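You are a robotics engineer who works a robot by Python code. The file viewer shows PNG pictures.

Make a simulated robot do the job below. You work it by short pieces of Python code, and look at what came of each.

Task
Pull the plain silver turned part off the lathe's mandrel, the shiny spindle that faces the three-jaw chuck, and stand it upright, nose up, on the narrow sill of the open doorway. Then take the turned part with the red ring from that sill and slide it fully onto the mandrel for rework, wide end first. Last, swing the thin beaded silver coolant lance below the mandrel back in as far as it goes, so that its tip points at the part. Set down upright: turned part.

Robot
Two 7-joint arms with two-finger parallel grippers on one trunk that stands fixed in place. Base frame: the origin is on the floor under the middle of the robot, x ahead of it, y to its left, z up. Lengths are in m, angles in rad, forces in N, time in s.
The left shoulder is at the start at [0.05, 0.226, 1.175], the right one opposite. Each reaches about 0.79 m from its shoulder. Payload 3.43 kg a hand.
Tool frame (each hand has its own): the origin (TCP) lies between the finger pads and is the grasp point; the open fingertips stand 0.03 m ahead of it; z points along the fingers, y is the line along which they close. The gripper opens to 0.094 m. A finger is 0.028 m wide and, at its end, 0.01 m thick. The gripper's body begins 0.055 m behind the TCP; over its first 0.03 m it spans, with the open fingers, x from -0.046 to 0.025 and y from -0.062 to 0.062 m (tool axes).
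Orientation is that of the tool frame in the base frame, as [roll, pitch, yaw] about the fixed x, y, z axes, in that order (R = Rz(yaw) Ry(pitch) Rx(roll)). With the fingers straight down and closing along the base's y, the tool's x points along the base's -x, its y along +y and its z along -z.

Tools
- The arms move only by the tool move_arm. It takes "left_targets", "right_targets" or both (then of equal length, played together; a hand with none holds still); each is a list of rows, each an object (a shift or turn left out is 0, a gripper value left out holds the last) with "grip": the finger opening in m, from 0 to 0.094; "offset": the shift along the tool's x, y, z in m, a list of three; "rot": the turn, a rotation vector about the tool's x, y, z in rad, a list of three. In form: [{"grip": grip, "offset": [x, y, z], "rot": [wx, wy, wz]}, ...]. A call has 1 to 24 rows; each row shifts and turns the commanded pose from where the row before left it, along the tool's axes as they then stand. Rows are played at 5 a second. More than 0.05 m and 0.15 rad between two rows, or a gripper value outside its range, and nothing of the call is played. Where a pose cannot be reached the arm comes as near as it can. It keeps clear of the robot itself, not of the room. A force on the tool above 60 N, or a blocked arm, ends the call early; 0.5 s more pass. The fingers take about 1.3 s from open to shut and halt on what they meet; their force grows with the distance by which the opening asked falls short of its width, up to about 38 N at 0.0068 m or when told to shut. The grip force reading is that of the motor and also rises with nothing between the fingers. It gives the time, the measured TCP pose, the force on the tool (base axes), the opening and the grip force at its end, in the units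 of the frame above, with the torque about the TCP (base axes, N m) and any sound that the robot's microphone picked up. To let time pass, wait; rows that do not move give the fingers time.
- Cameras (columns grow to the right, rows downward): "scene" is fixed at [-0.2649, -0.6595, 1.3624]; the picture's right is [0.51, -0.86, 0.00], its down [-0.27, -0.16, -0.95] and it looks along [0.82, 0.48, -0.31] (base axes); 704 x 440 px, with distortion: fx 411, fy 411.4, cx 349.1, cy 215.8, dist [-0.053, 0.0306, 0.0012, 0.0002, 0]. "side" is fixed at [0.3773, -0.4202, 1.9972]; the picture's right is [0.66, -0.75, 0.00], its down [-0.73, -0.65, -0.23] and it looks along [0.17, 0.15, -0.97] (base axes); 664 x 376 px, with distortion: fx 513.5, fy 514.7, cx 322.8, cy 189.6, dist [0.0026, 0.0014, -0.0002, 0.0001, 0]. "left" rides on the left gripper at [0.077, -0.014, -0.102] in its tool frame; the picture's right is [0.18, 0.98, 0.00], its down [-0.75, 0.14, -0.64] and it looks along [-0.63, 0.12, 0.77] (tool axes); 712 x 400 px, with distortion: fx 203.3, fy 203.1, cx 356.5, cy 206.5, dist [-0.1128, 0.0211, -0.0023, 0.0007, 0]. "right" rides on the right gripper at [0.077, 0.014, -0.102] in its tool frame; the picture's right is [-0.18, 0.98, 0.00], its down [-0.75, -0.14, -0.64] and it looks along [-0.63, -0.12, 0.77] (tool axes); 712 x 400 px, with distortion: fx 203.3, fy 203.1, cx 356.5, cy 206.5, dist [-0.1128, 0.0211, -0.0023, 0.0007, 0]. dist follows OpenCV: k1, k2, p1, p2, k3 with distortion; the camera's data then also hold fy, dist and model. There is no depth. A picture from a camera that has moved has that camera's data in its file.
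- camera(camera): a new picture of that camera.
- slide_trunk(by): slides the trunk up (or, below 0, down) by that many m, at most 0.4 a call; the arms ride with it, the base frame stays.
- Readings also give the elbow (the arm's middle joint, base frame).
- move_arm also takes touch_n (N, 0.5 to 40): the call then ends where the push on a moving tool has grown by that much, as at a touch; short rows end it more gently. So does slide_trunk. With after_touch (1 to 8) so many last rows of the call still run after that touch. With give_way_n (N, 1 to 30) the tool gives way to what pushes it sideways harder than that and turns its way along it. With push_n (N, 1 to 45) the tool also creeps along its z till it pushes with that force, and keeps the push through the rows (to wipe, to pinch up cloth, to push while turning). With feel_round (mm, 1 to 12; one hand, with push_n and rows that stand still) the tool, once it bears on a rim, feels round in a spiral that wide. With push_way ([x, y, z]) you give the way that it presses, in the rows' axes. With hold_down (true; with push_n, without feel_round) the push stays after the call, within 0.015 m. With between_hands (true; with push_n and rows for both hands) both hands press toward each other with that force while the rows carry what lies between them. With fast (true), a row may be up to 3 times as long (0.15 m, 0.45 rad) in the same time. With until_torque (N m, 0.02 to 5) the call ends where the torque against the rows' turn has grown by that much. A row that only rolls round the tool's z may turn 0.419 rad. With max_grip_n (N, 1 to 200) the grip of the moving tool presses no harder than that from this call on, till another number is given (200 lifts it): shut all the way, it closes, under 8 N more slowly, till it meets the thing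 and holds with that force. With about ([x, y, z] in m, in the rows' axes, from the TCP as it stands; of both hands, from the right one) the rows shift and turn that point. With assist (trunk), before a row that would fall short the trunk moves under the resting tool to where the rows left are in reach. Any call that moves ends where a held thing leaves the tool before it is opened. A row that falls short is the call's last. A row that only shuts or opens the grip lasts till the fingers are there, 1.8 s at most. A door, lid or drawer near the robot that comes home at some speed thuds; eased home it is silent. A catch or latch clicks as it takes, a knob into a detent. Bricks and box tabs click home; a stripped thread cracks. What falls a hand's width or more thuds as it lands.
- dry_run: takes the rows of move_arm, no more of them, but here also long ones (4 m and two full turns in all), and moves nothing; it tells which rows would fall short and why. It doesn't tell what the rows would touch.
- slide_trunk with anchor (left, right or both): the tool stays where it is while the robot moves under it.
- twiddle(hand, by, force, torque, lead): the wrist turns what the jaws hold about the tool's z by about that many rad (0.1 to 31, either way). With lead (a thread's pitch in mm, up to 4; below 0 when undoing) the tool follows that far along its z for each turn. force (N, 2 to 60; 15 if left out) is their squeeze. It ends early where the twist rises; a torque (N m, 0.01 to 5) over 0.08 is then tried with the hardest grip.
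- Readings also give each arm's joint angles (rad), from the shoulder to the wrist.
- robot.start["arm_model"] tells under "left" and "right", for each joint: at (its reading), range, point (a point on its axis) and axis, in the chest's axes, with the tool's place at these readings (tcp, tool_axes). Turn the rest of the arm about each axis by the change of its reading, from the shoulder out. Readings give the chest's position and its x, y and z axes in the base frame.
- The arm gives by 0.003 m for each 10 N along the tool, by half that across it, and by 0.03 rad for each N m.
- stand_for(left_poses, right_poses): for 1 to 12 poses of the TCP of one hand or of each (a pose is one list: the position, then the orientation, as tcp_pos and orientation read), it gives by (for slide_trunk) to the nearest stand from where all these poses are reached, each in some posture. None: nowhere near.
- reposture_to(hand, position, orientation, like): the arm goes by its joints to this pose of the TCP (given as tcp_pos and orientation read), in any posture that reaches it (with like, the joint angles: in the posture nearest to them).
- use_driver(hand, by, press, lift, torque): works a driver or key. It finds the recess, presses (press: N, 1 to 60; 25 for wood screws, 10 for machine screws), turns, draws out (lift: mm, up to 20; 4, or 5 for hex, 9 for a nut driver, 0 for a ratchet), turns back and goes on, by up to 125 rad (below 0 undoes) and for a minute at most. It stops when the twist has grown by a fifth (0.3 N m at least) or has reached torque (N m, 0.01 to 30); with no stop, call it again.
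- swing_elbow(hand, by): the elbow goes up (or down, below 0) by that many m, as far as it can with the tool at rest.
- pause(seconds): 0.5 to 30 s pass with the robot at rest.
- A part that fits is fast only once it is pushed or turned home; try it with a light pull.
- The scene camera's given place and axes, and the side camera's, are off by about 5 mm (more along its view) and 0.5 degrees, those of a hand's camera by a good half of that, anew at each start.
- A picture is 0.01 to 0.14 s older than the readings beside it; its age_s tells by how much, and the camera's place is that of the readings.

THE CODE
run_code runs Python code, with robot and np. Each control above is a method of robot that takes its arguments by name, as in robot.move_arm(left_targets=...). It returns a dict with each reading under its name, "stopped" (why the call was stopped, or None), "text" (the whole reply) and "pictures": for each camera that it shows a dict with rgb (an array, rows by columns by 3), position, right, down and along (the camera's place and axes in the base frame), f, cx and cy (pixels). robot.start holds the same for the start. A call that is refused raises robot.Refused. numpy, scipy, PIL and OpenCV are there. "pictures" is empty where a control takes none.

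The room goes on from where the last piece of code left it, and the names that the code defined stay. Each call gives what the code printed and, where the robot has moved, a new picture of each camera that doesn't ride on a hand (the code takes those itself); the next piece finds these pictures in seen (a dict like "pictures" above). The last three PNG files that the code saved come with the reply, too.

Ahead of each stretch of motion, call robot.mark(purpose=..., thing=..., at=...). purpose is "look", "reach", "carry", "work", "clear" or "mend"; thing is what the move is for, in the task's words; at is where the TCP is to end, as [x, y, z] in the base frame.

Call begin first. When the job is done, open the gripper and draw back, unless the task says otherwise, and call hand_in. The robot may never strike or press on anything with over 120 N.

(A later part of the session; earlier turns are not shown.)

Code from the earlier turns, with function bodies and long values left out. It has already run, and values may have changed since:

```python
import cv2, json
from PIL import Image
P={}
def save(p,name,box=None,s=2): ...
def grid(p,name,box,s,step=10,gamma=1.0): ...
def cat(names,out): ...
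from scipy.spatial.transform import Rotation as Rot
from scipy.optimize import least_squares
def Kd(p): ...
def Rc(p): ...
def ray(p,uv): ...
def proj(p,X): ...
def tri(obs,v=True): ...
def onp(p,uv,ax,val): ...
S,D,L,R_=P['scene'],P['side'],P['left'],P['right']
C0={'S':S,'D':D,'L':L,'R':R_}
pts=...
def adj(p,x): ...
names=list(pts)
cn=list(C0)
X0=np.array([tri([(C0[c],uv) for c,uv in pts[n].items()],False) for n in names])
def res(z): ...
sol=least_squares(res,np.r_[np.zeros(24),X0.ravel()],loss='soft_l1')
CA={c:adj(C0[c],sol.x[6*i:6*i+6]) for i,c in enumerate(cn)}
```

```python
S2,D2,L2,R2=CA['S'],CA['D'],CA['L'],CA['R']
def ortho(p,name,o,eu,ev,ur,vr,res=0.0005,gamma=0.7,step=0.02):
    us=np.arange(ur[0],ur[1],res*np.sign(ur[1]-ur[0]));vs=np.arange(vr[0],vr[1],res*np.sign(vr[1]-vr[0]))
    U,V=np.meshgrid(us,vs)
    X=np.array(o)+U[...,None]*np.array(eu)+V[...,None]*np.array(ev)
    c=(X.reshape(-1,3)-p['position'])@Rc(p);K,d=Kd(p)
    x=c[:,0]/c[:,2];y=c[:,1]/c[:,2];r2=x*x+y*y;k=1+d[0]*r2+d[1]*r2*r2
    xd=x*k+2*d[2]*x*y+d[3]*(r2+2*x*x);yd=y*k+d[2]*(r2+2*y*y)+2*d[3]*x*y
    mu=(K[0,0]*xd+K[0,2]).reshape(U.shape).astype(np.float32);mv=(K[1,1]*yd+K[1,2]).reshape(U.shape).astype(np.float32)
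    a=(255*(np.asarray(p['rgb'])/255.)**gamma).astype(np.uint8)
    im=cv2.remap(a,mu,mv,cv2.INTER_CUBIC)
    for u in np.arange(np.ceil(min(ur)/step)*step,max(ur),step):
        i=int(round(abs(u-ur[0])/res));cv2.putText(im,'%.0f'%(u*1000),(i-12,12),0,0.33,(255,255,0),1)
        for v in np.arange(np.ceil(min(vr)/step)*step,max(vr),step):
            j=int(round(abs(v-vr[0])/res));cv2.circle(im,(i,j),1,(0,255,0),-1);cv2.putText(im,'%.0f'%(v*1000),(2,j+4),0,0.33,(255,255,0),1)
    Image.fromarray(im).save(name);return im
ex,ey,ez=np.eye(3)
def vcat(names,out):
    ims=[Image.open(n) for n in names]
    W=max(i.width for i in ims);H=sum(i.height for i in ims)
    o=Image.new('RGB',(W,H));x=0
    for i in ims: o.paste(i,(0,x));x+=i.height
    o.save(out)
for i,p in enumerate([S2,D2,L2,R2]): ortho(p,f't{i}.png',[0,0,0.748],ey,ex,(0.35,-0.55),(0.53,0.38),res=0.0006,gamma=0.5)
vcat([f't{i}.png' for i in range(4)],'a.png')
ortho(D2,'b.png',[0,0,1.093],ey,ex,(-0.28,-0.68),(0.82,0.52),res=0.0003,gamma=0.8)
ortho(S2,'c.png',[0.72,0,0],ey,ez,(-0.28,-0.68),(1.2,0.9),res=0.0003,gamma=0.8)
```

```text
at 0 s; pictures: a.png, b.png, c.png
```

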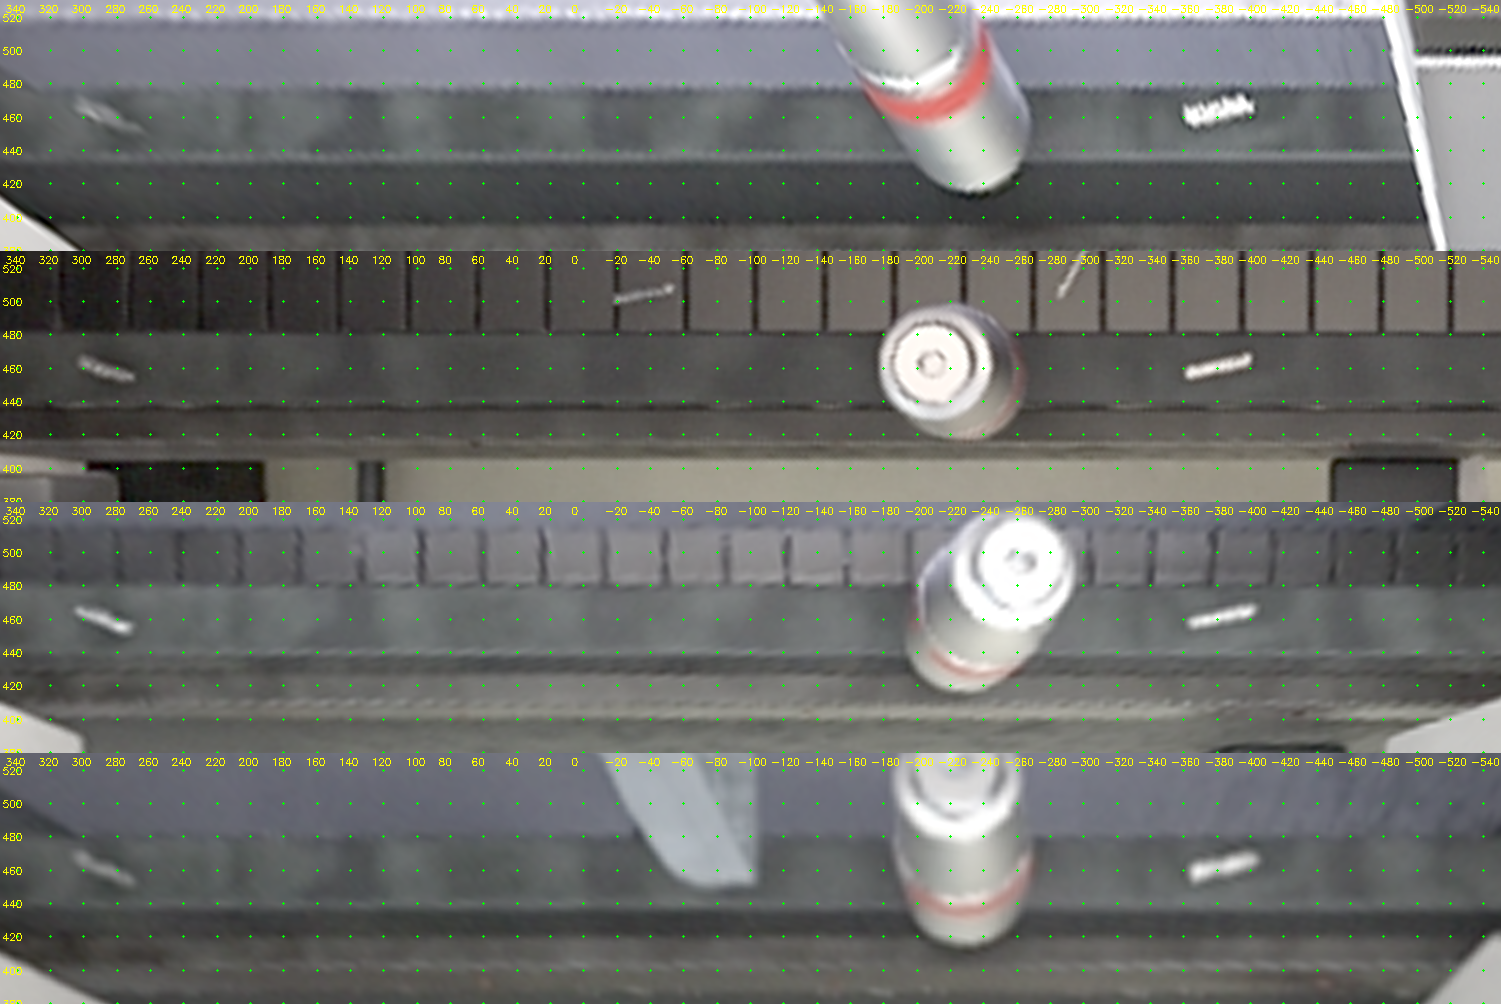

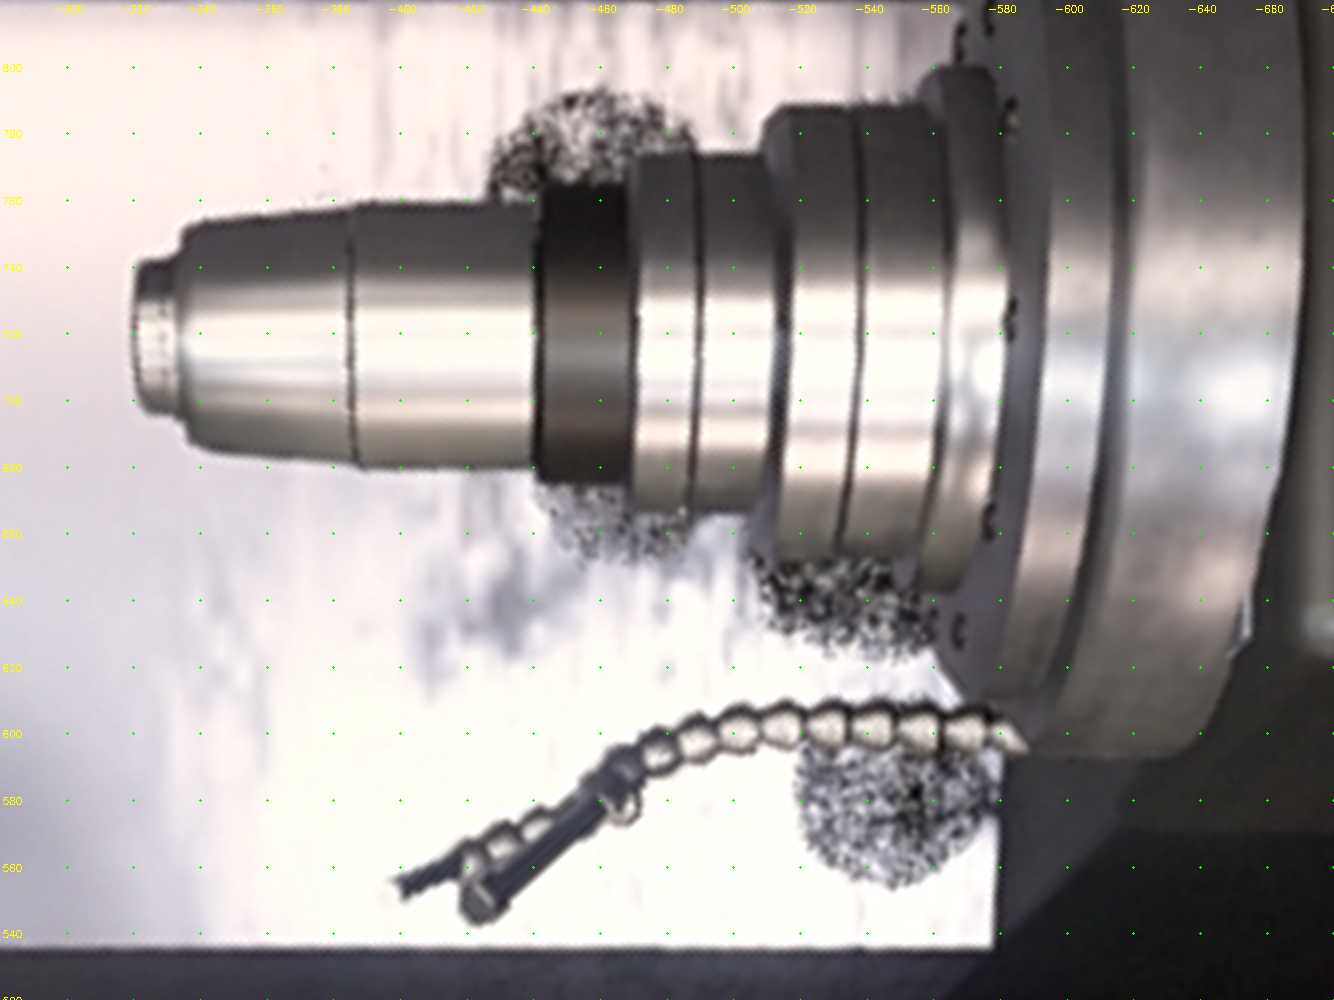

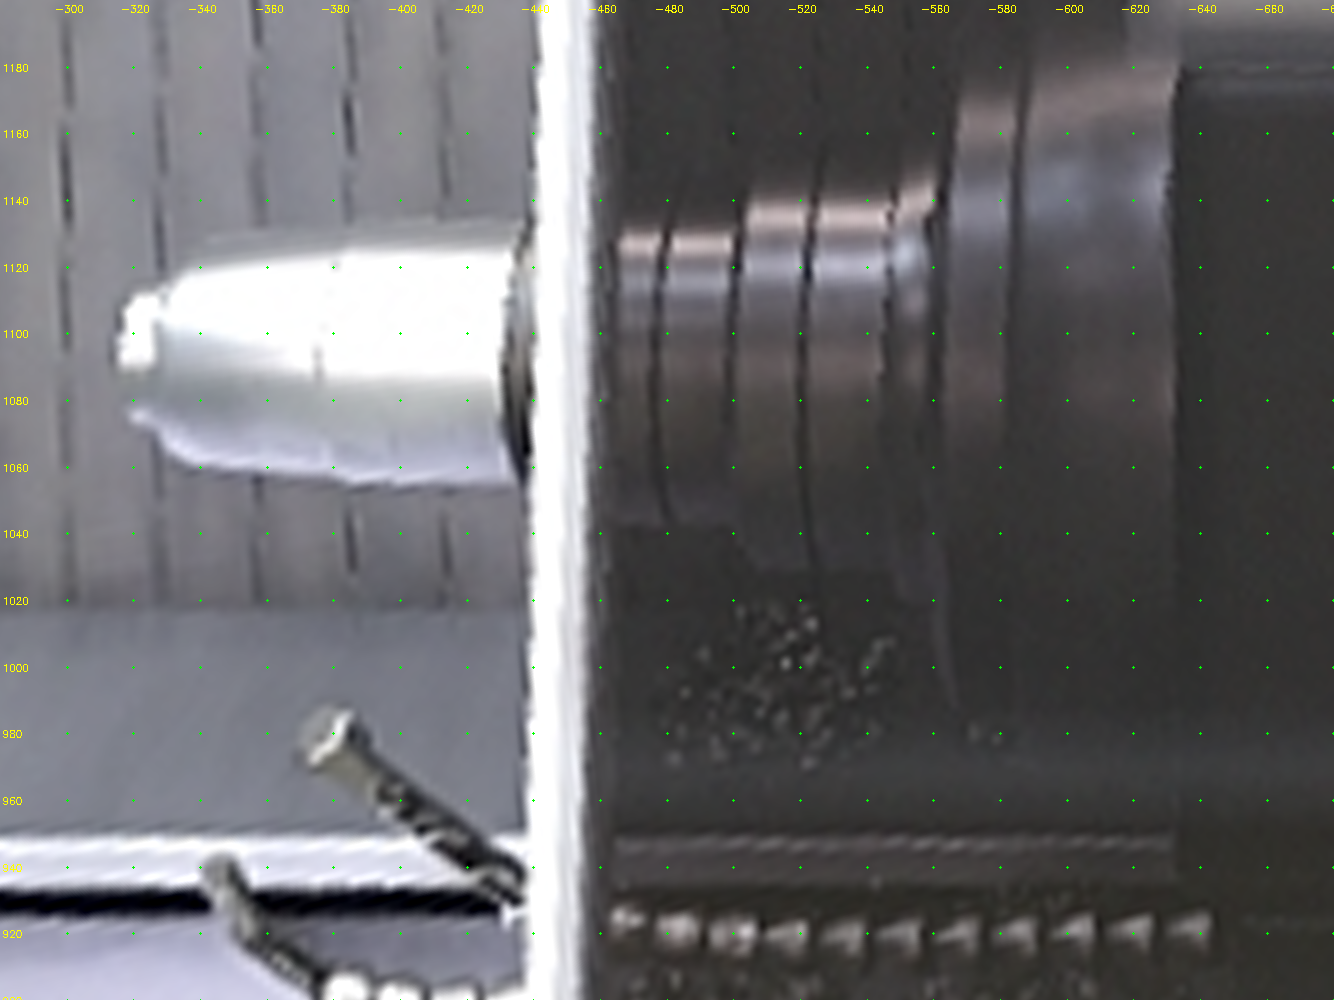

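```python
for uv in [(447,410),(463,260),(476,160),(493,5)]:
    print('door edge',onp(S2,uv,1,-0.53))
for uv in [(286,113),(240,195),(180,290),(115,398)]:
    print('door edge R',onp(R2,uv,1,-0.53))
for uv in [(284,61),(150,100),(2,135)]:
    print('post',ray(R2,uv)[1])
AM=robot.start['arm_model']
def fk(q,h='right',chest=np.array([0,0,1.1755]),full=False):
    m=AM[h];Rm=np.eye(3);t=np.zeros(3);ps=[]
    for i in range(7):
        p=np.array(m['point'][i]);a=np.array(m['axis'][i]);a=a/np.linalg.norm(a)
        ps.append(Rm@p+t+chest)
        Ri=Rot.from_rotvec(a*(q[i]-m['at'][i])).as_matrix()
        t=t+Rm@(p-Ri@p);Rm=Rm@Ri
    T=Rm@np.array(m['tcp'])+t+chest;Ro=Rm@np.array(m['tool_axes']).T
    return (T,Ro,ps) if full else (T,Ro)
def ik(p,Rt,q0,h='right',chest=np.array([0,0,1.1755]),w=0.01):
    lo,hi=np.array(AM[h]['range']).T
    def f(q):
        T,Ro=fk(q,h,chest);return np.r_[(T-p)*10,Rot.from_matrix(Ro@Rt.T).as_rotvec()*2,w*(q-q0)]
    s=least_squares(f,np.clip(q0,lo+1e-3,hi-1e-3),bounds=(lo,hi));return s.x,np.linalg.norm(s.fun[:6])
def Rgrasp(nose,app,a):
    # nose: part axis toward nose; app: approach square to it; a: lean toward wide end
    nose=np.array(nose,float);app=np.array(app,float)
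    z=np.cos(a)*app-np.sin(a)*nose;x=np.cos(a)*nose+np.sin(a)*app
    return np.array([x,np.cross(z,x),z]).T
q0=np.array(robot.start['right_joint angles'])
d2r=np.pi/180
def path_ik(q,p1,R1,n=12,pr=True,chest=np.array([0,0,1.1755])):
    p0,R0=fk(q,chest=chest);rv=Rot.from_matrix(R1@R0.T).as_rotvec()
    if pr: print('turn',np.linalg.norm(rv))
    for s in np.linspace(0,1,n+1)[1:]:
        q,e=ik(p0+(p1-p0)*s,Rot.from_rotvec(rv*s).as_matrix()@R0,q,chest=chest)
        T,Ro,ps=fk(q,chest=chest,full=True)
        if pr: print(q.round(2),'e%.3f'%e,'elb',ps[3].round(2),'wr',ps[5].round(2))
    return q
Rm_=Rgrasp(ey,[np.cos(30*d2r),0,-np.sin(30*d2r)],25*d2r)
Rs_=Rgrasp(ez,ex,25*d2r)
q1=path_ik(q0,np.array([0.7195,-0.40,1.094]),Rm_)
q2=path_ik(q1,np.array([0.7195,-0.28,1.094]),Rm_,3)
q3=path_ik(q2,np.array([0.457,-0.08,0.79]),Rs_)
```

```text
door edge [ 0.3147 -0.53    0.8201]
door edge [ 0.3111 -0.53    1.1079]
door edge [ 0.3277 -0.53    1.2571]
door edge [ 0.3381 -0.53    1.4606]
door edge R [ 0.2795 -0.53    0.6526]
door edge R [ 0.3296 -0.53    1.0687]
door edge R [ 0.3347 -0.53    1.2744]
door edge R [ 0.3437 -0.53    1.3803]
post [-0.0164 -0.2914 -0.9564]
post [-0.0234 -0.7152 -0.6985]
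post [-0.0113 -0.8906 -0.4546]
turn 2.04513327460667
[ 0.22  2.21  0.55  2.03 -0.65  1.75 -2.29] e0.000 elb [ 0.03 -0.46  1.36] wr [ 0.24 -0.29  1.46]
[ 0.18  2.19  0.49  2.03 -0.78  1.61 -2.21] e0.000 elb [ 0.04 -0.47  1.36] wr [ 0.26 -0.3   1.44]
[ 0.12  2.17  0.44  2.02 -0.89  1.46 -2.11] e0.000 elb [ 0.05 -0.47  1.36] wr [ 0.29 -0.31  1.42]
[ 0.06  2.18  0.39  2.01 -1.01  1.29 -2.  ] e0.000 elb [ 0.06 -0.47  1.36] wr [ 0.31 -0.32  1.4 ]
[-0.03  2.2   0.36  1.98 -1.12  1.12 -1.86] e0.000 elb [ 0.07 -0.47  1.36] wr [ 0.33 -0.33  1.37]
[-0.13  2.24  0.33  1.94 -1.24  0.95 -1.69] e0.000 elb [ 0.09 -0.46  1.36] wr [ 0.36 -0.33  1.35]
[-0.26  2.3   0.31  1.88 -1.38  0.78 -1.46] e0.000 elb [ 0.12 -0.45  1.37] wr [ 0.39 -0.34  1.32]
[-0.39  2.37  0.31  1.8  -1.55  0.65 -1.18] e0.000 elb [ 0.15 -0.43  1.37] wr [ 0.42 -0.34  1.29]
[-0.55  2.43  0.34  1.7  -1.76  0.59 -0.85] e0.000 elb [ 0.19 -0.42  1.36] wr [ 0.45 -0.33  1.26]
[-0.73  2.48  0.41  1.55 -1.96  0.59 -0.55] e0.000 elb [ 0.23 -0.41  1.35] wr [ 0.49 -0.33  1.24]
[-0.9   2.55  0.47  1.37 -2.08  0.61 -0.31] e0.000 elb [ 0.26 -0.39  1.32] wr [ 0.53 -0.33  1.21]
[-1.15  2.57  0.72  1.11 -2.2   0.71 -0.25] e0.003 elb [ 0.3  -0.38  1.27] wr [ 0.57 -0.32  1.18]
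turn 0.0007077170272529697
[-1.15  2.57  0.79  1.21 -2.26  0.8  -0.2 ] e0.089 elb [ 0.3  -0.38  1.27] wr [ 0.56 -0.29  1.18]
[-1.15  2.57  0.86  1.29 -2.31  0.87 -0.17] e0.211 elb [ 0.3  -0.38  1.27] wr [ 0.55 -0.26  1.18]
[-1.15  2.57  0.91  1.37 -2.34  0.91 -0.14] e0.360 elb [ 0.3  -0.38  1.27] wr [ 0.54 -0.23  1.19]
turn 1.6181018581592186
[-1.15  2.56  0.88  1.48 -2.39  0.94  0.1 ] e0.000 elb [ 0.29 -0.38  1.27] wr [ 0.52 -0.22  1.17]
[-1.15  2.57  0.83  1.58 -2.44  0.95  0.35] e0.000 elb [ 0.3  -0.38  1.27] wr [ 0.5  -0.21  1.14]
[-1.15  2.57  0.78  1.68 -2.51  0.96  0.6 ] e0.043 elb [ 0.3  -0.38  1.27] wr [ 0.48 -0.2   1.12]
[-1.15  2.57  0.74  1.77 -2.58  0.95  0.84] e0.116 elb [ 0.3  -0.38  1.27] wr [ 0.45 -0.19  1.1 ]
[-1.15  2.57  0.69  1.85 -2.66  0.94  1.08] e0.218 elb [ 0.3  -0.38  1.27] wr [ 0.43 -0.19  1.08]
[-1.15  2.57  0.64  1.93 -2.74  0.93  1.3 ] e0.348 elb [ 0.3  -0.38  1.27] wr [ 0.41 -0.19  1.07]
[-1.15  2.57  0.6   1.99 -2.82  0.91  1.52] e0.504 elb [ 0.3  -0.38  1.27] wr [ 0.39 -0.2   1.06]
[-1.15  2.57  0.57  2.04 -2.86  0.89  1.7 ] e0.685 elb [ 0.29 -0.38  1.27] wr [ 0.37 -0.2   1.05]
[-1.15  2.57  0.56  2.09 -2.86  0.86  1.84] e0.894 elb [ 0.29 -0.38  1.27] wr [ 0.36 -0.19  1.05]
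[-1.15  2.57  0.55  2.13 -2.86  0.84  1.98] e1.125 elb [ 0.29 -0.38  1.27] wr [ 0.35 -0.19  1.05]
[-1.15  2.57  0.54  2.16 -2.86  0.81  2.11] e1.374 elb [ 0.29 -0.38  1.27] wr [ 0.34 -0.19  1.04]
[-1.15  2.57  0.53  2.19 -2.86  0.78  2.24] e1.637 elb [ 0.29 -0.38  1.27] wr [ 0.33 -0.19  1.04]
at 0 s; pictures: none, as the robot has not moved
```

```python
a_=20*d2r;pit=25*d2r
app=np.array([np.cos(pit),0,-np.sin(pit)])
Rm_=Rgrasp(ey,app,a_);Rs_=Rgrasp(ez,ex,a_)
G=np.array([0.7195,-0.403,1.094])-0.004*Rm_[:,2]
pre=G-0.10*Rm_[:,2]+np.array([0,0.0,0])
print(G,pre)
rng=np.random.default_rng(0);lo,hi=np.array(AM['right']['range']).T
sols=[]
for i in range(80):
    q,e=ik(pre,Rm_,rng.uniform(lo,hi),w=0.002)
    if e<1e-3:
        ps=fk(q,full=True)[2]; sols.append((ps[3][2],q,ps[3]))
for z,q,el in sorted(sols,key=lambda s:s[0]): print(q.round(2),el.round(3))
```

```text
[ 0.7161 -0.4016  1.0956] [ 0.6309 -0.3674  1.1353]
[ 0.84  0.02  0.23  1.69 -0.26 -1.34  1.41] [ 0.289 -0.236  0.987]
[ 0.81  0.27 -0.    1.69 -0.09 -1.38  1.68] [ 0.276 -0.307  0.988]
[ 0.84 -0.    0.25  1.69  2.86  1.33 -1.75] [ 0.29  -0.23   0.988]
[ 0.84 -0.    0.25  1.69  2.86  1.33 -1.75] [ 0.29  -0.23   0.988]
[ 0.84 -0.    0.25  1.69  2.86  1.33 -1.75] [ 0.29  -0.23   0.988]
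[ 0.84 -0.    0.25  1.69  2.86  1.33 -1.75] [ 0.29  -0.23   0.988]
[ 0.84 -0.    0.25  1.69  2.86  1.33 -1.75] [ 0.29  -0.23   0.988]
[ 0.84 -0.    0.25  1.69  2.86  1.33 -1.75] [ 0.29  -0.23   0.988]
[ 0.85 -0.01  0.26  1.69 -0.28 -1.33  1.38] [ 0.29  -0.227  0.989]
[ 0.86 -0.04  0.29  1.69  2.84  1.32 -1.8 ] [ 0.292 -0.218  0.991]
[ 0.91 -0.18  0.43  1.69 -0.4  -1.26  1.2 ] [ 0.298 -0.178  1.005]
[ 0.91 -0.18  0.43  1.69  2.74  1.26 -1.95] [ 0.298 -0.178  1.005]
[ 0.94 -0.24  0.49  1.69 -0.43 -1.24  1.14] [ 0.3   -0.164  1.013]
[ 0.94 -0.24  0.5   1.69 -0.43 -1.24  1.13] [ 0.3   -0.162  1.014]
[ 0.95 -0.25  0.52  1.69 -0.44 -1.23  1.12] [ 0.301 -0.159  1.016]
[ 0.95 -0.26  0.53  1.69 -0.45 -1.22  1.11] [ 0.301 -0.156  1.018]
[ 1.02 -0.36  0.65  1.69 -0.51 -1.17  0.99] [ 0.304 -0.13   1.038]
[ 1.02 -0.36  0.66  1.69 -0.51 -1.17  0.99] [ 0.304 -0.129  1.038]
[ 1.06 -0.4   0.72  1.69 -0.54 -1.14  0.94] [ 0.305 -0.119  1.048]
[ 1.06 -0.4   0.72  1.69 -0.54 -1.14  0.94] [ 0.305 -0.119  1.048]
[ 1.06 -0.4   0.72  1.69 -0.54 -1.14  0.94] [ 0.305 -0.119  1.048]
[ 1.06 -0.4   0.72  1.69 -0.54 -1.14  0.94] [ 0.305 -0.119  1.048]
[ 1.06 -0.4   0.72  1.69  2.61  1.14 -2.2 ] [ 0.305 -0.119  1.048]
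[ 0.96  0.74 -0.53  1.69  0.24 -1.34  2.19] [ 0.249 -0.423  1.056]
[ 0.96  0.74 -0.54  1.69  0.24 -1.34  2.19] [ 0.249 -0.423  1.057]
[ 1.    0.79 -0.62  1.69 -2.86  1.33 -0.9 ] [ 0.246 -0.433  1.069]
[ 1.    0.79 -0.62  1.69 -2.86  1.33 -0.9 ] [ 0.246 -0.433  1.069]
[ 1.    0.79 -0.62  1.69 -2.86  1.33 -0.9 ] [ 0.246 -0.433  1.069]
[ 1.    0.79 -0.62  1.69 -2.86  1.33 -0.9 ] [ 0.246 -0.433  1.069]
[ 1.    0.79 -0.62  1.69  0.28 -1.33  2.25] [ 0.246 -0.433  1.07 ]
[ 1.01  0.8  -0.63  1.69 -2.86  1.33 -0.89] [ 0.246 -0.434  1.071]
[ 1.11  0.87 -0.8   1.69  0.35 -1.29  2.36] [ 0.241 -0.449  1.096]
[ 1.33  0.97 -1.13  1.69 -2.7   1.23 -0.62] [ 0.234 -0.465  1.139]
[ 1.34  0.97 -1.15  1.69  0.45 -1.22  2.53] [ 0.234 -0.466  1.142]
[ 1.35  0.97 -1.16  1.69  0.45 -1.22  2.53] [ 0.234 -0.466  1.142]
[ 1.44  0.99 -1.28  1.69  0.48 -1.2   2.59] [ 0.232 -0.469  1.157]
[ 1.53  1.   -1.41  1.69  0.51 -1.17  2.64] [ 0.23  -0.471  1.172]
[ 1.56  1.   -1.44  1.69 -2.63  1.17 -0.49] [ 0.23  -0.471  1.176]
[ 1.65  1.01 -1.56  1.69 -2.6   1.14 -0.44] [ 0.229 -0.472  1.19 ]
[ 1.68  1.01 -1.6   1.69  0.55 -1.13  2.71] [ 0.228 -0.472  1.194]
[ 1.73  1.   -1.67  1.69 -2.58  1.12 -0.4 ] [ 0.228 -0.471  1.202]
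[ 1.81  1.   -1.78  1.69  0.58 -1.09  2.79] [ 0.227 -0.47   1.215]
[ 1.9   0.98 -1.9   1.69  0.6  -1.06  2.83] [ 0.226 -0.468  1.229]
[ 1.91  0.98 -1.91  1.69 -2.54  1.06 -0.3 ] [ 0.226 -0.468  1.23 ]
[ 1.95  0.97 -1.97  1.69  0.61 -1.05  2.86] [ 0.226 -0.467  1.237]
[ 1.95  0.97 -1.98  1.69 -2.53  1.04 -0.28] [ 0.226 -0.466  1.238]
[-1.15  2.18  1.12  1.69  0.62 -1.03  2.89] [ 0.225 -0.465  1.244]
[ 2.    0.96 -2.03  1.69 -2.52  1.03 -0.25] [ 0.225 -0.465  1.245]
[ 2.04  0.95 -2.09  1.69 -2.51  1.01 -0.22] [ 0.225 -0.462  1.253]
[ 2.08  0.93 -2.16  1.69 -2.5   0.99 -0.19] [ 0.225 -0.459  1.261]
[ 2.1   0.92 -2.19  1.69  0.65 -0.98  2.96] [ 0.225 -0.458  1.265]
[-0.99  2.24  0.87  1.69  0.66 -0.96  3.  ] [ 0.225 -0.454  1.276]
[-0.8   2.38  0.56  1.69 -2.43  0.83  0.05] [ 0.226 -0.426  1.322]
[ 2.25 -0.4   2.42  1.69  2.63  0.42  2.64] [ 0.281 -0.119  1.343]
[ 2.25 -0.4   2.42  1.69  2.63  0.42  2.64] [ 0.281 -0.119  1.343]
[ 2.25 -0.4   2.42  1.69 -0.51 -0.42 -0.5 ] [ 0.281 -0.119  1.343]
[ 2.27 -0.39  2.45  1.69  2.66  0.41  2.6 ] [ 0.279 -0.123  1.347]
[ 2.3  -0.35  2.5   1.69  2.71  0.39  2.49] [ 0.277 -0.132  1.355]
[-0.7   2.57  0.31  1.69 -2.41  0.7   0.28] [ 0.23  -0.386  1.361]
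[-0.7   2.57  0.31  1.69 -2.41  0.7   0.28] [ 0.23  -0.386  1.361]
[-0.7   2.57  0.31  1.69  0.73 -0.7  -2.87] [ 0.23  -0.386  1.361]
[ 2.33 -0.3   2.57  1.69  2.81  0.36  2.34] [ 0.274 -0.145  1.366]
[ 2.33 -0.3   2.57  1.69 -0.34 -0.36 -0.81] [ 0.274 -0.145  1.366]
[ 2.33 -0.3   2.57  1.69 -0.34 -0.36 -0.81] [ 0.274 -0.145  1.366]
at 0 s; pictures: none, as the robot has not moved
```

```python
F=np.diag([-1,-1,1.])
for nm,Fm,qq in [('cam nose',np.eye(3),[0.85,0.5,-0.25,1.69,0.05,-1.37,1.9]),('cam base',F,[0.85,0.5,-0.25,1.69,0.05,-1.37,-1.24]),('cam nose flipped',np.eye(3),[1.33,0.97,-1.13,1.69,-2.7,1.23,-0.62])]:
    print('=====',nm)
    q,e=ik(pre,Rm_@Fm,np.array(qq));print(q)
    for s in np.linspace(0,1,9):
        T,Ro,ps=fk(q0+(q-q0)*s,full=True);print('  jl',T.round(2),'z',Ro[:,2].round(2),'elb',ps[3].round(2),'wr',ps[5].round(2))
    q=path_ik(q,G,Rm_@Fm,2)
    q=path_ik(q,G+0.11*ey,Rm_@Fm,2)
    q=path_ik(q,np.array([0.453,-0.08,0.785]),Rs_@Fm,6)
    q=path_ik(q,np.array([0.36,-0.15,0.82]),Rs_@Fm,2)
    q=path_ik(q,np.array([0.453,-0.229,0.785]),Rs_@Fm,2)
```

```text
===== cam nose
[ 0.8385  0.4994 -0.226   1.6866  0.0666 -1.3855  1.9174]
  jl [ 0.22 -0.27  1.29] z [-0.  0. -1.] elb [ 0.02 -0.46  1.37] wr [ 0.22 -0.27  1.48]
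  jl [ 0.27 -0.24  1.31] z [ 0.24  0.55 -0.8 ] elb [ 0.02 -0.49  1.32] wr [ 0.23 -0.34  1.47]
  jl [ 0.32 -0.24  1.38] z [ 0.42  0.86 -0.31] elb [ 0.04 -0.52  1.25] wr [ 0.24 -0.41  1.43]
  jl [ 0.37 -0.3   1.44] z [0.53 0.81 0.25] elb [ 0.06 -0.53  1.19] wr [ 0.27 -0.45  1.39]
  jl [ 0.42 -0.38  1.46] z [0.62 0.47 0.62] elb [ 0.1  -0.52  1.14] wr [ 0.3  -0.47  1.34]
  jl [ 0.48 -0.46  1.42] z [0.73 0.03 0.69] elb [ 0.14 -0.5   1.09] wr [ 0.35 -0.47  1.29]
  jl [ 0.55 -0.49  1.34] z [ 0.84 -0.3   0.45] elb [ 0.18 -0.47  1.05] wr [ 0.39 -0.44  1.25]
  jl [ 0.61 -0.46  1.23] z [ 0.91 -0.42  0.04] elb [ 0.22 -0.42  1.02] wr [ 0.44 -0.38  1.22]
  jl [ 0.63 -0.37  1.14] z [ 0.85 -0.34 -0.4 ] elb [ 0.26 -0.37  1.01] wr [ 0.47 -0.3   1.21]
turn 6.803999612140356e-07
[ 0.89  0.47 -0.25  1.46  0.06 -1.22  1.9 ] e0.000 elb [ 0.27 -0.36  1.02] wr [ 0.51 -0.32  1.19]
[ 0.98  0.43 -0.27  1.2   0.05 -1.04  1.88] e0.000 elb [ 0.29 -0.35  1.04] wr [ 0.55 -0.34  1.17]
turn 6.646992470633026e-07
[ 0.98  0.35 -0.32  1.26 -0.05 -1.12  1.96] e0.000 elb [ 0.3  -0.32  1.03] wr [ 0.55 -0.28  1.17]
[ 0.98  0.26 -0.37  1.27 -0.15 -1.18  2.04] e0.000 elb [ 0.31 -0.3   1.03] wr [ 0.55 -0.23  1.17]
turn 1.617660067785021
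[ 0.76  0.2  -0.3   1.51 -0.21 -1.23  2.26] e0.000 elb [ 0.27 -0.28  0.97] wr [ 0.51 -0.2   1.13]
[ 0.54  0.1  -0.25  1.69 -0.28 -1.19  2.48] e0.000 elb [ 0.22 -0.25  0.93] wr [ 0.46 -0.18  1.08]
[ 0.31 -0.   -0.22  1.8  -0.36 -1.07  2.7 ] e0.000 elb [ 0.16 -0.22  0.89] wr [ 0.42 -0.16  1.02]
[ 0.08 -0.13 -0.21  1.85 -0.45 -0.87  2.92] e0.000 elb [ 0.09 -0.18  0.88] wr [ 0.37 -0.13  0.97]
[-0.14 -0.34 -0.12  1.82 -0.48 -0.54  3.  ] e0.000 elb [ 0.03 -0.12  0.89] wr [ 0.32 -0.11  0.91]
[-0.31 -0.4  -0.09  1.73 -0.27 -0.22  3.  ] e0.102 elb [-0.02 -0.11  0.9 ] wr [ 0.27 -0.09  0.85]
turn 0.047259140522565767
[-0.48 -0.33 -0.12  1.94 -0.21 -0.26  3.  ] e0.000 elb [-0.06 -0.12  0.91] wr [ 0.23 -0.12  0.87]
[-0.64 -0.26 -0.12  2.12 -0.15 -0.27  3.  ] e0.000 elb [-0.11 -0.14  0.93] wr [ 0.18 -0.15  0.88]
turn 5.216712343320675e-06
[-0.46 -0.15 -0.02  2.   -0.01 -0.32  3.  ] e0.000 elb [-0.07 -0.18  0.9 ] wr [ 0.23 -0.19  0.87]
[-0.29 -0.03  0.04  1.83  0.11 -0.32  3.  ] e0.000 elb [-0.02 -0.22  0.88] wr [ 0.27 -0.23  0.85]
===== cam base
[ 0.8391  0.4996 -0.2267  1.6862  0.0668 -1.3856 -1.2238]
  jl [ 0.22 -0.27  1.29] z [-0.  0. -1.] elb [ 0.02 -0.46  1.37] wr [ 0.22 -0.27  1.48]
  jl [ 0.27 -0.24  1.31] z [ 0.24  0.55 -0.8 ] elb [ 0.02 -0.49  1.32] wr [ 0.23 -0.34  1.47]
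  jl [ 0.32 -0.24  1.38] z [ 0.42  0.86 -0.31] elb [ 0.04 -0.52  1.25] wr [ 0.24 -0.41  1.44]
  jl [ 0.37 -0.3   1.44] z [0.53 0.81 0.25] elb [ 0.06 -0.53  1.19] wr [ 0.27 -0.45  1.39]
  jl [ 0.42 -0.38  1.46] z [0.62 0.47 0.62] elb [ 0.1  -0.52  1.14] wr [ 0.3  -0.47  1.34]
  jl [ 0.48 -0.46  1.42] z [0.73 0.03 0.69] elb [ 0.14 -0.5   1.09] wr [ 0.35 -0.47  1.29]
  jl [ 0.55 -0.49  1.34] z [ 0.84 -0.3   0.45] elb [ 0.18 -0.47  1.05] wr [ 0.39 -0.44  1.25]
  jl [ 0.61 -0.46  1.23] z [ 0.91 -0.42  0.04] elb [ 0.22 -0.42  1.02] wr [ 0.44 -0.38  1.22]
  jl [ 0.63 -0.37  1.14] z [ 0.85 -0.34 -0.4 ] elb [ 0.26 -0.37  1.01] wr [ 0.47 -0.3   1.21]
turn 6.812641107112868e-07
[ 0.9   0.47 -0.25  1.46  0.06 -1.22 -1.24] e0.000 elb [ 0.27 -0.36  1.02] wr [ 0.51 -0.32  1.19]
[ 0.98  0.43 -0.27  1.2   0.05 -1.04 -1.26] e0.000 elb [ 0.29 -0.35  1.04] wr [ 0.55 -0.34  1.17]
turn 6.722747591657263e-07
[ 0.98  0.35 -0.32  1.26 -0.05 -1.12 -1.18] e0.000 elb [ 0.3  -0.32  1.03] wr [ 0.55 -0.28  1.17]
[ 0.98  0.26 -0.37  1.27 -0.15 -1.18 -1.1 ] e0.000 elb [ 0.31 -0.3   1.03] wr [ 0.55 -0.23  1.17]
turn 1.6176600664372571
[ 0.76  0.2  -0.3   1.51 -0.21 -1.23 -0.88] e0.000 elb [ 0.27 -0.28  0.97] wr [ 0.51 -0.2   1.13]
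[ 0.54  0.1  -0.25  1.69 -0.28 -1.19 -0.66] e0.000 elb [ 0.22 -0.25  0.93] wr [ 0.46 -0.18  1.08]
[ 0.31 -0.   -0.22  1.8  -0.36 -1.07 -0.44] e0.000 elb [ 0.16 -0.22  0.89] wr [ 0.42 -0.16  1.02]
[ 0.08 -0.12 -0.21  1.85 -0.45 -0.87 -0.22] e0.000 elb [ 0.09 -0.18  0.88] wr [ 0.37 -0.13  0.97]
[-0.13 -0.27 -0.17  1.82 -0.53 -0.57 -0.03] e0.000 elb [ 0.03 -0.14  0.88] wr [ 0.32 -0.11  0.91]
[-0.3  -0.4  -0.12  1.72 -0.65 -0.23  0.24] e0.000 elb [-0.01 -0.1   0.9 ] wr [ 0.27 -0.08  0.85]
turn 7.063656939179022e-05
[-0.46 -0.26 -0.18  1.93 -0.56 -0.29  0.25] e0.000 elb [-0.06 -0.14  0.91] wr [ 0.23 -0.12  0.87]
[-0.62 -0.14 -0.19  2.12 -0.49 -0.31  0.28] e0.000 elb [-0.11 -0.18  0.92] wr [ 0.18 -0.15  0.89]
turn 8.509579233906192e-06
[-0.45 -0.   -0.12  2.   -0.36 -0.35  0.32] e0.000 elb [-0.06 -0.22  0.89] wr [ 0.23 -0.19  0.87]
[-0.29  0.12 -0.09  1.83 -0.25 -0.33  0.36] e0.000 elb [-0.02 -0.26  0.88] wr [ 0.27 -0.23  0.85]
===== cam nose flipped
[ 1.3296  0.9663 -1.1294  1.6864 -2.696   1.2276 -0.6196]
  jl [ 0.22 -0.27  1.29] z [-0.  0. -1.] elb [ 0.02 -0.46  1.37] wr [ 0.22 -0.27  1.48]
  jl [ 0.27 -0.33  1.28] z [ 0.21  0.06 -0.98] elb [ 0.01 -0.49  1.33] wr [ 0.23 -0.35  1.46]
  jl [ 0.31 -0.4   1.25] z [ 0.36  0.06 -0.93] elb [ 0.01 -0.51  1.28] wr [ 0.24 -0.41  1.43]
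  jl [ 0.36 -0.45  1.22] z [ 0.46  0.01 -0.89] elb [ 0.03 -0.52  1.23] wr [ 0.27 -0.45  1.39]
  jl [ 0.41 -0.48  1.18] z [ 0.53 -0.06 -0.85] elb [ 0.06 -0.53  1.19] wr [ 0.31 -0.47  1.34]
  jl [ 0.46 -0.49  1.14] z [ 0.59 -0.15 -0.8 ] elb [ 0.1  -0.53  1.16] wr [ 0.35 -0.46  1.29]
  jl [ 0.52 -0.47  1.12] z [ 0.65 -0.24 -0.72] elb [ 0.14 -0.51  1.14] wr [ 0.4  -0.42  1.25]
  jl [ 0.58 -0.43  1.12] z [ 0.74 -0.32 -0.59] elb [ 0.19 -0.49  1.13] wr [ 0.44 -0.37  1.23]
  jl [ 0.63 -0.37  1.14] z [ 0.85 -0.34 -0.4 ] elb [ 0.23 -0.47  1.14] wr [ 0.47 -0.3   1.21]
turn 1.6157295455768292e-07
[ 1.32  0.88 -1.15  1.46 -2.72  1.09 -0.67] e0.000 elb [ 0.25 -0.45  1.13] wr [ 0.51 -0.32  1.19]
[ 1.33  0.77 -1.16  1.2  -2.72  0.93 -0.73] e0.000 elb [ 0.28 -0.42  1.13] wr [ 0.55 -0.34  1.17]
turn 4.37935454442451e-06
[ 1.34  0.69 -1.18  1.26 -2.79  1.04 -0.64] e0.000 elb [ 0.29 -0.41  1.13] wr [ 0.55 -0.28  1.17]
[ 1.35  0.59 -1.2   1.27 -2.84  1.14 -0.58] e0.000 elb [ 0.31 -0.38  1.12] wr [ 0.55 -0.23  1.17]
turn 1.6176598829466937
[ 1.28  0.67 -1.3   1.51 -2.86  1.2  -0.14] e0.000 elb [ 0.29 -0.4   1.11] wr [ 0.51 -0.2   1.13]
[ 1.41  0.71 -1.68  1.69 -2.86  1.19  0.45] e0.000 elb [ 0.29 -0.41  1.14] wr [ 0.46 -0.18  1.08]
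[ 1.74  0.52 -2.32  1.8  -2.86  1.16  1.29] e0.001 elb [ 0.32 -0.36  1.21] wr [ 0.42 -0.16  1.02]
[ 1.76  0.26 -2.57  1.84 -2.86  1.25  1.91] e0.078 elb [ 0.34 -0.29  1.22] wr [ 0.37 -0.12  0.97]
[ 1.6   0.11 -2.57  1.81 -2.86  1.42  2.27] e0.208 elb [ 0.35 -0.25  1.17] wr [ 0.33 -0.09  0.92]
[ 1.41 -0.03 -2.57  1.71 -2.86  1.56  2.58] e0.327 elb [ 0.35 -0.2   1.11] wr [ 0.28 -0.05  0.87]
turn 0.15008831672279718
[ 1.43  0.04 -2.57  1.93 -2.86  1.73  2.61] e0.259 elb [ 0.35 -0.23  1.12] wr [ 0.24 -0.07  0.89]
[ 1.42  0.1  -2.57  2.12 -2.86  1.91  2.65] e0.532 elb [ 0.35 -0.24  1.11] wr [ 0.2  -0.09  0.92]
turn 0.23317273432435037
[ 1.47  0.21 -2.57  2.01 -2.86  1.71  2.57] e0.442 elb [ 0.35 -0.28  1.13] wr [ 0.25 -0.11  0.91]
[ 1.49  0.31 -2.57  1.85 -2.86  1.47  2.47] e0.836 elb [ 0.34 -0.31  1.13] wr [ 0.31 -0.14  0.89]
at 0 s; pictures: none, as the robot has not moved
```

```python
from scipy.optimize import minimize
Rm=Rm_@F;Rs=Rs_@F
def spheres(q,chest=np.array([0,0,1.1755])):
    T,Ro,ps=fk(q,chest=chest,full=True);el,wr=ps[3],ps[5]
    sp=[(el,0.075),((el+wr)/2,0.055),(wr,0.065),(T-0.11*Ro[:,2],0.055),(T+Ro@[0.085,0.014,-0.11],0.04)]
    for s in(-1,1): sp+=[(T+Ro@[0,s*0.052,0.02],0.02),(T+Ro@[-0.01,s*0.04,-0.07],0.04)]
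    return sp,T,Ro
def segd(p,a,b):
    a=np.array(a);b=np.array(b);t=np.clip((p-a)@(b-a)/((b-a)@(b-a)),0,1);return np.linalg.norm(p-a-t*(b-a))
def clear(sp):
    dd=min(np.hypot(max(0.29-c[0],0,c[0]-0.41),max(c[1]+0.525,0))-r for c,r in sp)
    dl=min(min(segd(c,[0.341,-0.052,1.29],[0.341,-0.052,1.52])-0.07,np.linalg.norm(c-[0.26,-0.067,1.42])-0.04)-r for c,r in sp)
    dh=min(segd(c,[0,0,1.1],[0.02,0,1.6])-0.13-r for c,r in sp)
    return dd,dl,dh
T0=fk(q0)[0]
def cost(qm,pr=False):
    c=0;Tp=T0;Te,Re=fk(qm)
    for s in np.linspace(0,1,11)[1:]:
        sp,T,Ro=spheres(q0+(qm-q0)*s);cl=clear(sp);dev=segd(T,T0,Te)
        c+=np.linalg.norm(T-Tp)+300*sum(max(0,0.06-d)**2 for d in cl)+300*max(0,dev-0.15)**2;Tp=T
        if pr: print(T.round(3),Ro[:,2].round(2),'el',sp[0][0].round(2),'wr',sp[2][0].round(2),np.round(cl,3),round(dev,3))
    c+=np.linalg.norm(Te-pre)+0.15*np.linalg.norm(Rot.from_matrix(Re@Rm.T).as_rotvec())+3*max(0,qm[1]-0.75)**2+3*max(0,qm[5]+0.7)**2
    return c
r=minimize(cost,[0.5,0.7,-0.2,2.2,0,-1.1,-1.3],method='SLSQP',bounds=list(zip(lo+0.15,hi-0.15)),options={'maxiter':50})
qm=r.x;print(qm,r.fun);cost(qm,True)
q=path_ik(qm,pre,Rm,4)
```

```text
[ 0.1284 -0.2514 -0.197   2.3428 -1.0743 -0.6956 -1.304 ] 0.6526422756843102
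[ 0.264 -0.262  1.261] [ 0.12  0.37 -0.92] el [ 0.04 -0.5   1.31] wr [ 0.24 -0.33  1.44] [0.132 0.082 0.15 ] 0.003
[ 0.307 -0.248  1.247] [ 0.22  0.67 -0.71] el [ 0.05 -0.52  1.24] wr [ 0.26 -0.38  1.38] [0.087 0.06  0.178] 0.011
[ 0.345 -0.235  1.242] [ 0.31  0.86 -0.4 ] el [ 0.07 -0.53  1.16] wr [ 0.29 -0.4   1.32] [0.062 0.06  0.201] 0.025
[ 0.379 -0.226  1.243] [ 0.4   0.92 -0.05] el [ 0.09 -0.52  1.09] wr [ 0.3  -0.4   1.25] [0.06  0.081 0.222] 0.04
[ 0.408 -0.224  1.245] [0.48 0.83 0.28] el [ 0.1  -0.48  1.02] wr [ 0.32 -0.38  1.19] [0.069 0.075 0.241] 0.052
[ 0.431 -0.229  1.245] [0.56 0.63 0.54] el [ 0.11 -0.43  0.96] wr [ 0.32 -0.35  1.14] [0.098 0.071 0.258] 0.059
[ 0.448 -0.237  1.238] [0.64 0.34 0.69] el [ 0.11 -0.37  0.92] wr [ 0.33 -0.3   1.11] [0.147 0.08  0.225] 0.058
[ 0.459 -0.244  1.222] [0.72 0.02 0.69] el [ 0.11 -0.3   0.89] wr [ 0.32 -0.25  1.09] [0.186 0.088 0.18 ] 0.048
[ 0.462 -0.247  1.198] [ 0.78 -0.27  0.56] el [ 0.11 -0.22  0.88] wr [ 0.31 -0.2   1.09] [0.198 0.079 0.129] 0.029
[ 0.457 -0.24   1.169] [ 0.83 -0.47  0.31] el [ 0.11 -0.15  0.89] wr [ 0.3  -0.15  1.11] [0.221 0.071 0.075] 0.0
turn 0.7404887725753299
[ 0.31 -0.16 -0.08  2.27 -0.75 -0.92 -1.48] e0.000 elb [ 0.16 -0.18  0.9 ] wr [ 0.33 -0.18  1.13]
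[ 0.49 -0.09  0.04  2.13 -0.52 -1.11 -1.58] e0.000 elb [ 0.21 -0.2   0.92] wr [ 0.37 -0.22  1.16]
[ 0.66 -0.03  0.14  1.94 -0.36 -1.25 -1.66] e0.000 elb [ 0.25 -0.22  0.95] wr [ 0.42 -0.26  1.19]
[ 0.84  0.04  0.21  1.69 -0.25 -1.34 -1.71] e0.000 elb [ 0.29 -0.24  0.99] wr [ 0.47 -0.3   1.21]
at 0 s; pictures: none, as the robot has not moved
```

```python
for a,b in [((255,57),(262,82)),((200,73),(207,97)),((150,91),(157,117)),((80,103),(85,140)),((2,106),(4,166))]:
    da,db=ray(R2,a)[1],ray(R2,b)[1];print(a,np.arccos(da@db),da,db)
bd=list(zip(lo+0.15,hi-0.15));bd[1]=(0.12,2.4)
r=minimize(cost,np.array(qm)+[0,0.4,0,0,0,0,0],method='SLSQP',bounds=bd,options={'maxiter':50})
qm=r.x;print(qm,r.fun);cost(qm,True)
q=path_ik(qm,pre,Rm,4)
grid(R_,'a.png',(0,20,340,260),4,step=20,gamma=0.6)
```

```text
(255, 57) 0.08982122451010252 [-0.0556 -0.3869 -0.9205] [ 0.0337 -0.3957 -0.9177]
(200, 73) 0.08180920434989404 [-0.0558 -0.5697 -0.8199] [ 0.0241 -0.5848 -0.8108]
(150, 91) 0.08271499192716897 [-0.0473 -0.7033 -0.7093] [ 0.0301 -0.724  -0.6891]
(80, 103) 0.10350923176363068 [-0.0567 -0.8118 -0.5811] [ 0.0278 -0.8461 -0.5323]
(2, 106) 0.14512901441584702 [-0.0625 -0.8668 -0.4948] [ 0.0464 -0.911  -0.4098]
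[ 0.1462  0.12   -0.1898  2.2893 -1.0477 -0.6947 -0.9256] 0.658892756000196
[ 0.264 -0.261  1.264] [ 0.12  0.34 -0.93] el [ 0.03 -0.49  1.32] wr [ 0.24 -0.32  1.44] [0.137 0.08  0.143] 0.007
[ 0.308 -0.248  1.252] [ 0.24  0.62 -0.75] el [ 0.05 -0.52  1.26] wr [ 0.26 -0.37  1.39] [0.096 0.059 0.169] 0.019
[ 0.348 -0.238  1.248] [ 0.34  0.81 -0.48] el [ 0.06 -0.53  1.2 ] wr [ 0.28 -0.39  1.34] [0.069 0.064 0.195] 0.034
[ 0.383 -0.232  1.249] [ 0.44  0.88 -0.17] el [ 0.08 -0.53  1.13] wr [ 0.3  -0.4   1.28] [0.059 0.09  0.223] 0.049
[ 0.414 -0.233  1.25 ] [0.52 0.84 0.14] el [ 0.09 -0.51  1.07] wr [ 0.31 -0.39  1.22] [0.06  0.083 0.252] 0.059
[ 0.44  -0.239  1.248] [0.61 0.69 0.4 ] el [ 0.1  -0.48  1.01] wr [ 0.32 -0.37  1.17] [0.072 0.082 0.279] 0.064
[ 0.459 -0.249  1.239] [0.68 0.45 0.58] el [ 0.11 -0.43  0.96] wr [ 0.33 -0.33  1.13] [0.102 0.094 0.261] 0.062
[ 0.471 -0.258  1.222] [0.74 0.17 0.65] el [ 0.11 -0.38  0.92] wr [ 0.33 -0.29  1.1 ] [0.146 0.109 0.227] 0.05
[ 0.476 -0.264  1.197] [ 0.79 -0.12  0.6 ] el [ 0.11 -0.32  0.89] wr [ 0.33 -0.24  1.08] [0.16  0.106 0.19 ] 0.03
[ 0.473 -0.262  1.166] [ 0.82 -0.36  0.44] el [ 0.11 -0.26  0.88] wr [ 0.32 -0.19  1.08] [0.184 0.103 0.148] 0.0
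turn 0.8592286876279398
[ 0.3   0.21 -0.15  2.23 -0.68 -0.92 -1.12] e0.000 elb [ 0.16 -0.29  0.9 ] wr [ 0.34 -0.22  1.11]
[ 0.46  0.26 -0.1   2.12 -0.41 -1.11 -1.25] e0.000 elb [ 0.2  -0.3   0.92] wr [ 0.38 -0.24  1.15]
[ 0.63  0.29 -0.06  1.94 -0.21 -1.27 -1.35] e0.000 elb [ 0.24 -0.31  0.95] wr [ 0.42 -0.27  1.18]
[ 0.81  0.3  -0.03  1.69 -0.07 -1.38 -1.44] e0.000 elb [ 0.27 -0.31  0.99] wr [ 0.47 -0.3   1.21]
at 0 s; pictures: a.png
```

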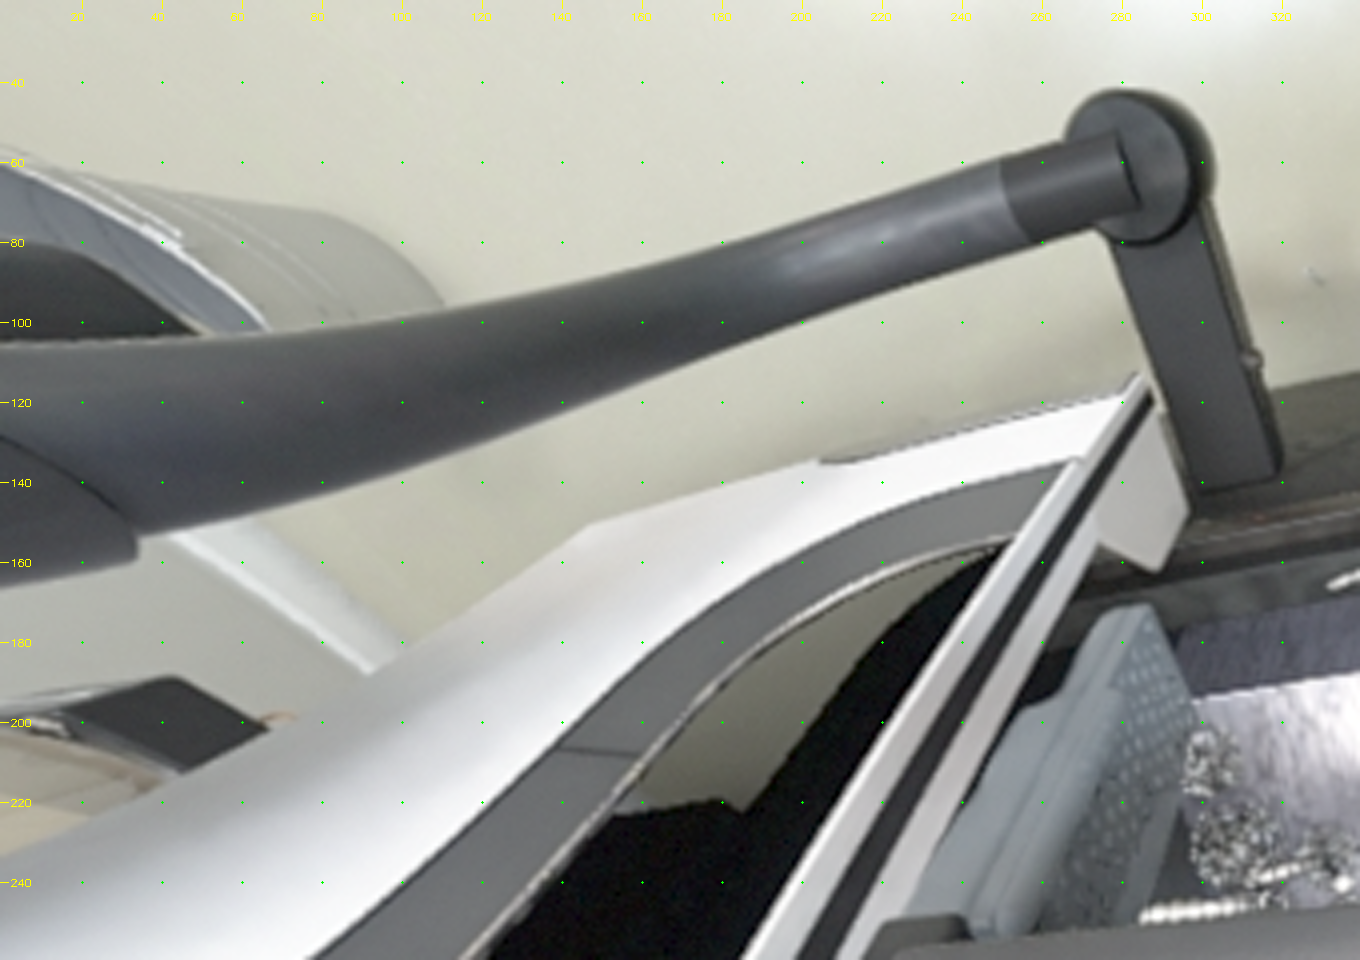

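```python
def cost2(qm):
    Te,Re=fk(qm);return cost(qm)+0.25*np.linalg.norm(Rot.from_matrix(Re@Rm.T).as_rotvec())
bd[1]=(0.05,2.4)
r=minimize(cost2,[0.35,0.1,-0.1,2.25,-0.5,-1.4,-1.3],method='SLSQP',bounds=bd,options={'maxiter':60})
qm2=r.x;print(qm2,r.fun);cost(qm2,True)
q=path_ik(qm2,pre,Rm,4)
```

```text
[ 0.0732  0.05   -0.2658  2.2894 -0.9621 -0.904  -1.0437] 0.8385970990188023
[ 0.267 -0.258  1.263] [ 0.12  0.36 -0.92] el [ 0.03 -0.49  1.32] wr [ 0.24 -0.33  1.44] [0.134 0.076 0.145] 0.012
[ 0.313 -0.244  1.25 ] [ 0.23  0.66 -0.72] el [ 0.05 -0.52  1.26] wr [ 0.27 -0.37  1.39] [0.092 0.055 0.173] 0.032
[ 0.355 -0.234  1.246] [ 0.34  0.84 -0.42] el [ 0.07 -0.53  1.19] wr [ 0.29 -0.39  1.33] [0.066 0.065 0.202] 0.055
[ 0.394 -0.232  1.244] [ 0.45  0.89 -0.09] el [ 0.08 -0.52  1.12] wr [ 0.31 -0.4   1.26] [0.06  0.096 0.232] 0.075
[ 0.427 -0.236  1.24 ] [0.56 0.8  0.22] el [ 0.09 -0.5   1.06] wr [ 0.32 -0.39  1.2 ] [0.061 0.09  0.262] 0.089
[ 0.454 -0.246  1.228] [0.67 0.6  0.44] el [ 0.1  -0.47  1.  ] wr [ 0.33 -0.36  1.14] [0.08  0.099 0.282] 0.095
[ 0.474 -0.257  1.207] [0.76 0.33 0.56] el [ 0.1  -0.42  0.95] wr [ 0.33 -0.32  1.1 ] [0.117 0.12  0.25 ] 0.09
[ 0.485 -0.264  1.175] [0.84 0.03 0.54] el [ 0.1  -0.37  0.91] wr [ 0.32 -0.27  1.07] [0.159 0.128 0.212] 0.072
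[ 0.485 -0.261  1.136] [ 0.89 -0.23  0.4 ] el [ 0.1  -0.3   0.88] wr [ 0.32 -0.22  1.06] [0.175 0.127 0.17 ] 0.042
[ 0.474 -0.245  1.095] [ 0.9  -0.42  0.16] el [ 0.09 -0.24  0.87] wr [ 0.3  -0.17  1.07] [0.208 0.119 0.125] 0.0
turn 0.5674996372127523
[ 0.26  0.12 -0.17  2.22 -0.64 -1.07 -1.21] e0.000 elb [ 0.15 -0.26  0.89] wr [ 0.34 -0.2   1.1 ]
[ 0.44  0.17 -0.08  2.1  -0.41 -1.21 -1.32] e0.000 elb [ 0.2  -0.27  0.91] wr [ 0.38 -0.23  1.14]
[ 0.62  0.21 -0.02  1.92 -0.23 -1.31 -1.41] e0.000 elb [ 0.24 -0.29  0.95] wr [ 0.42 -0.27  1.18]
[ 0.81  0.24  0.02  1.69 -0.11 -1.38 -1.49] e0.000 elb [ 0.28 -0.3   0.99] wr [ 0.47 -0.3   1.21]
at 0 s; pictures: none, as the robot has not moved
```

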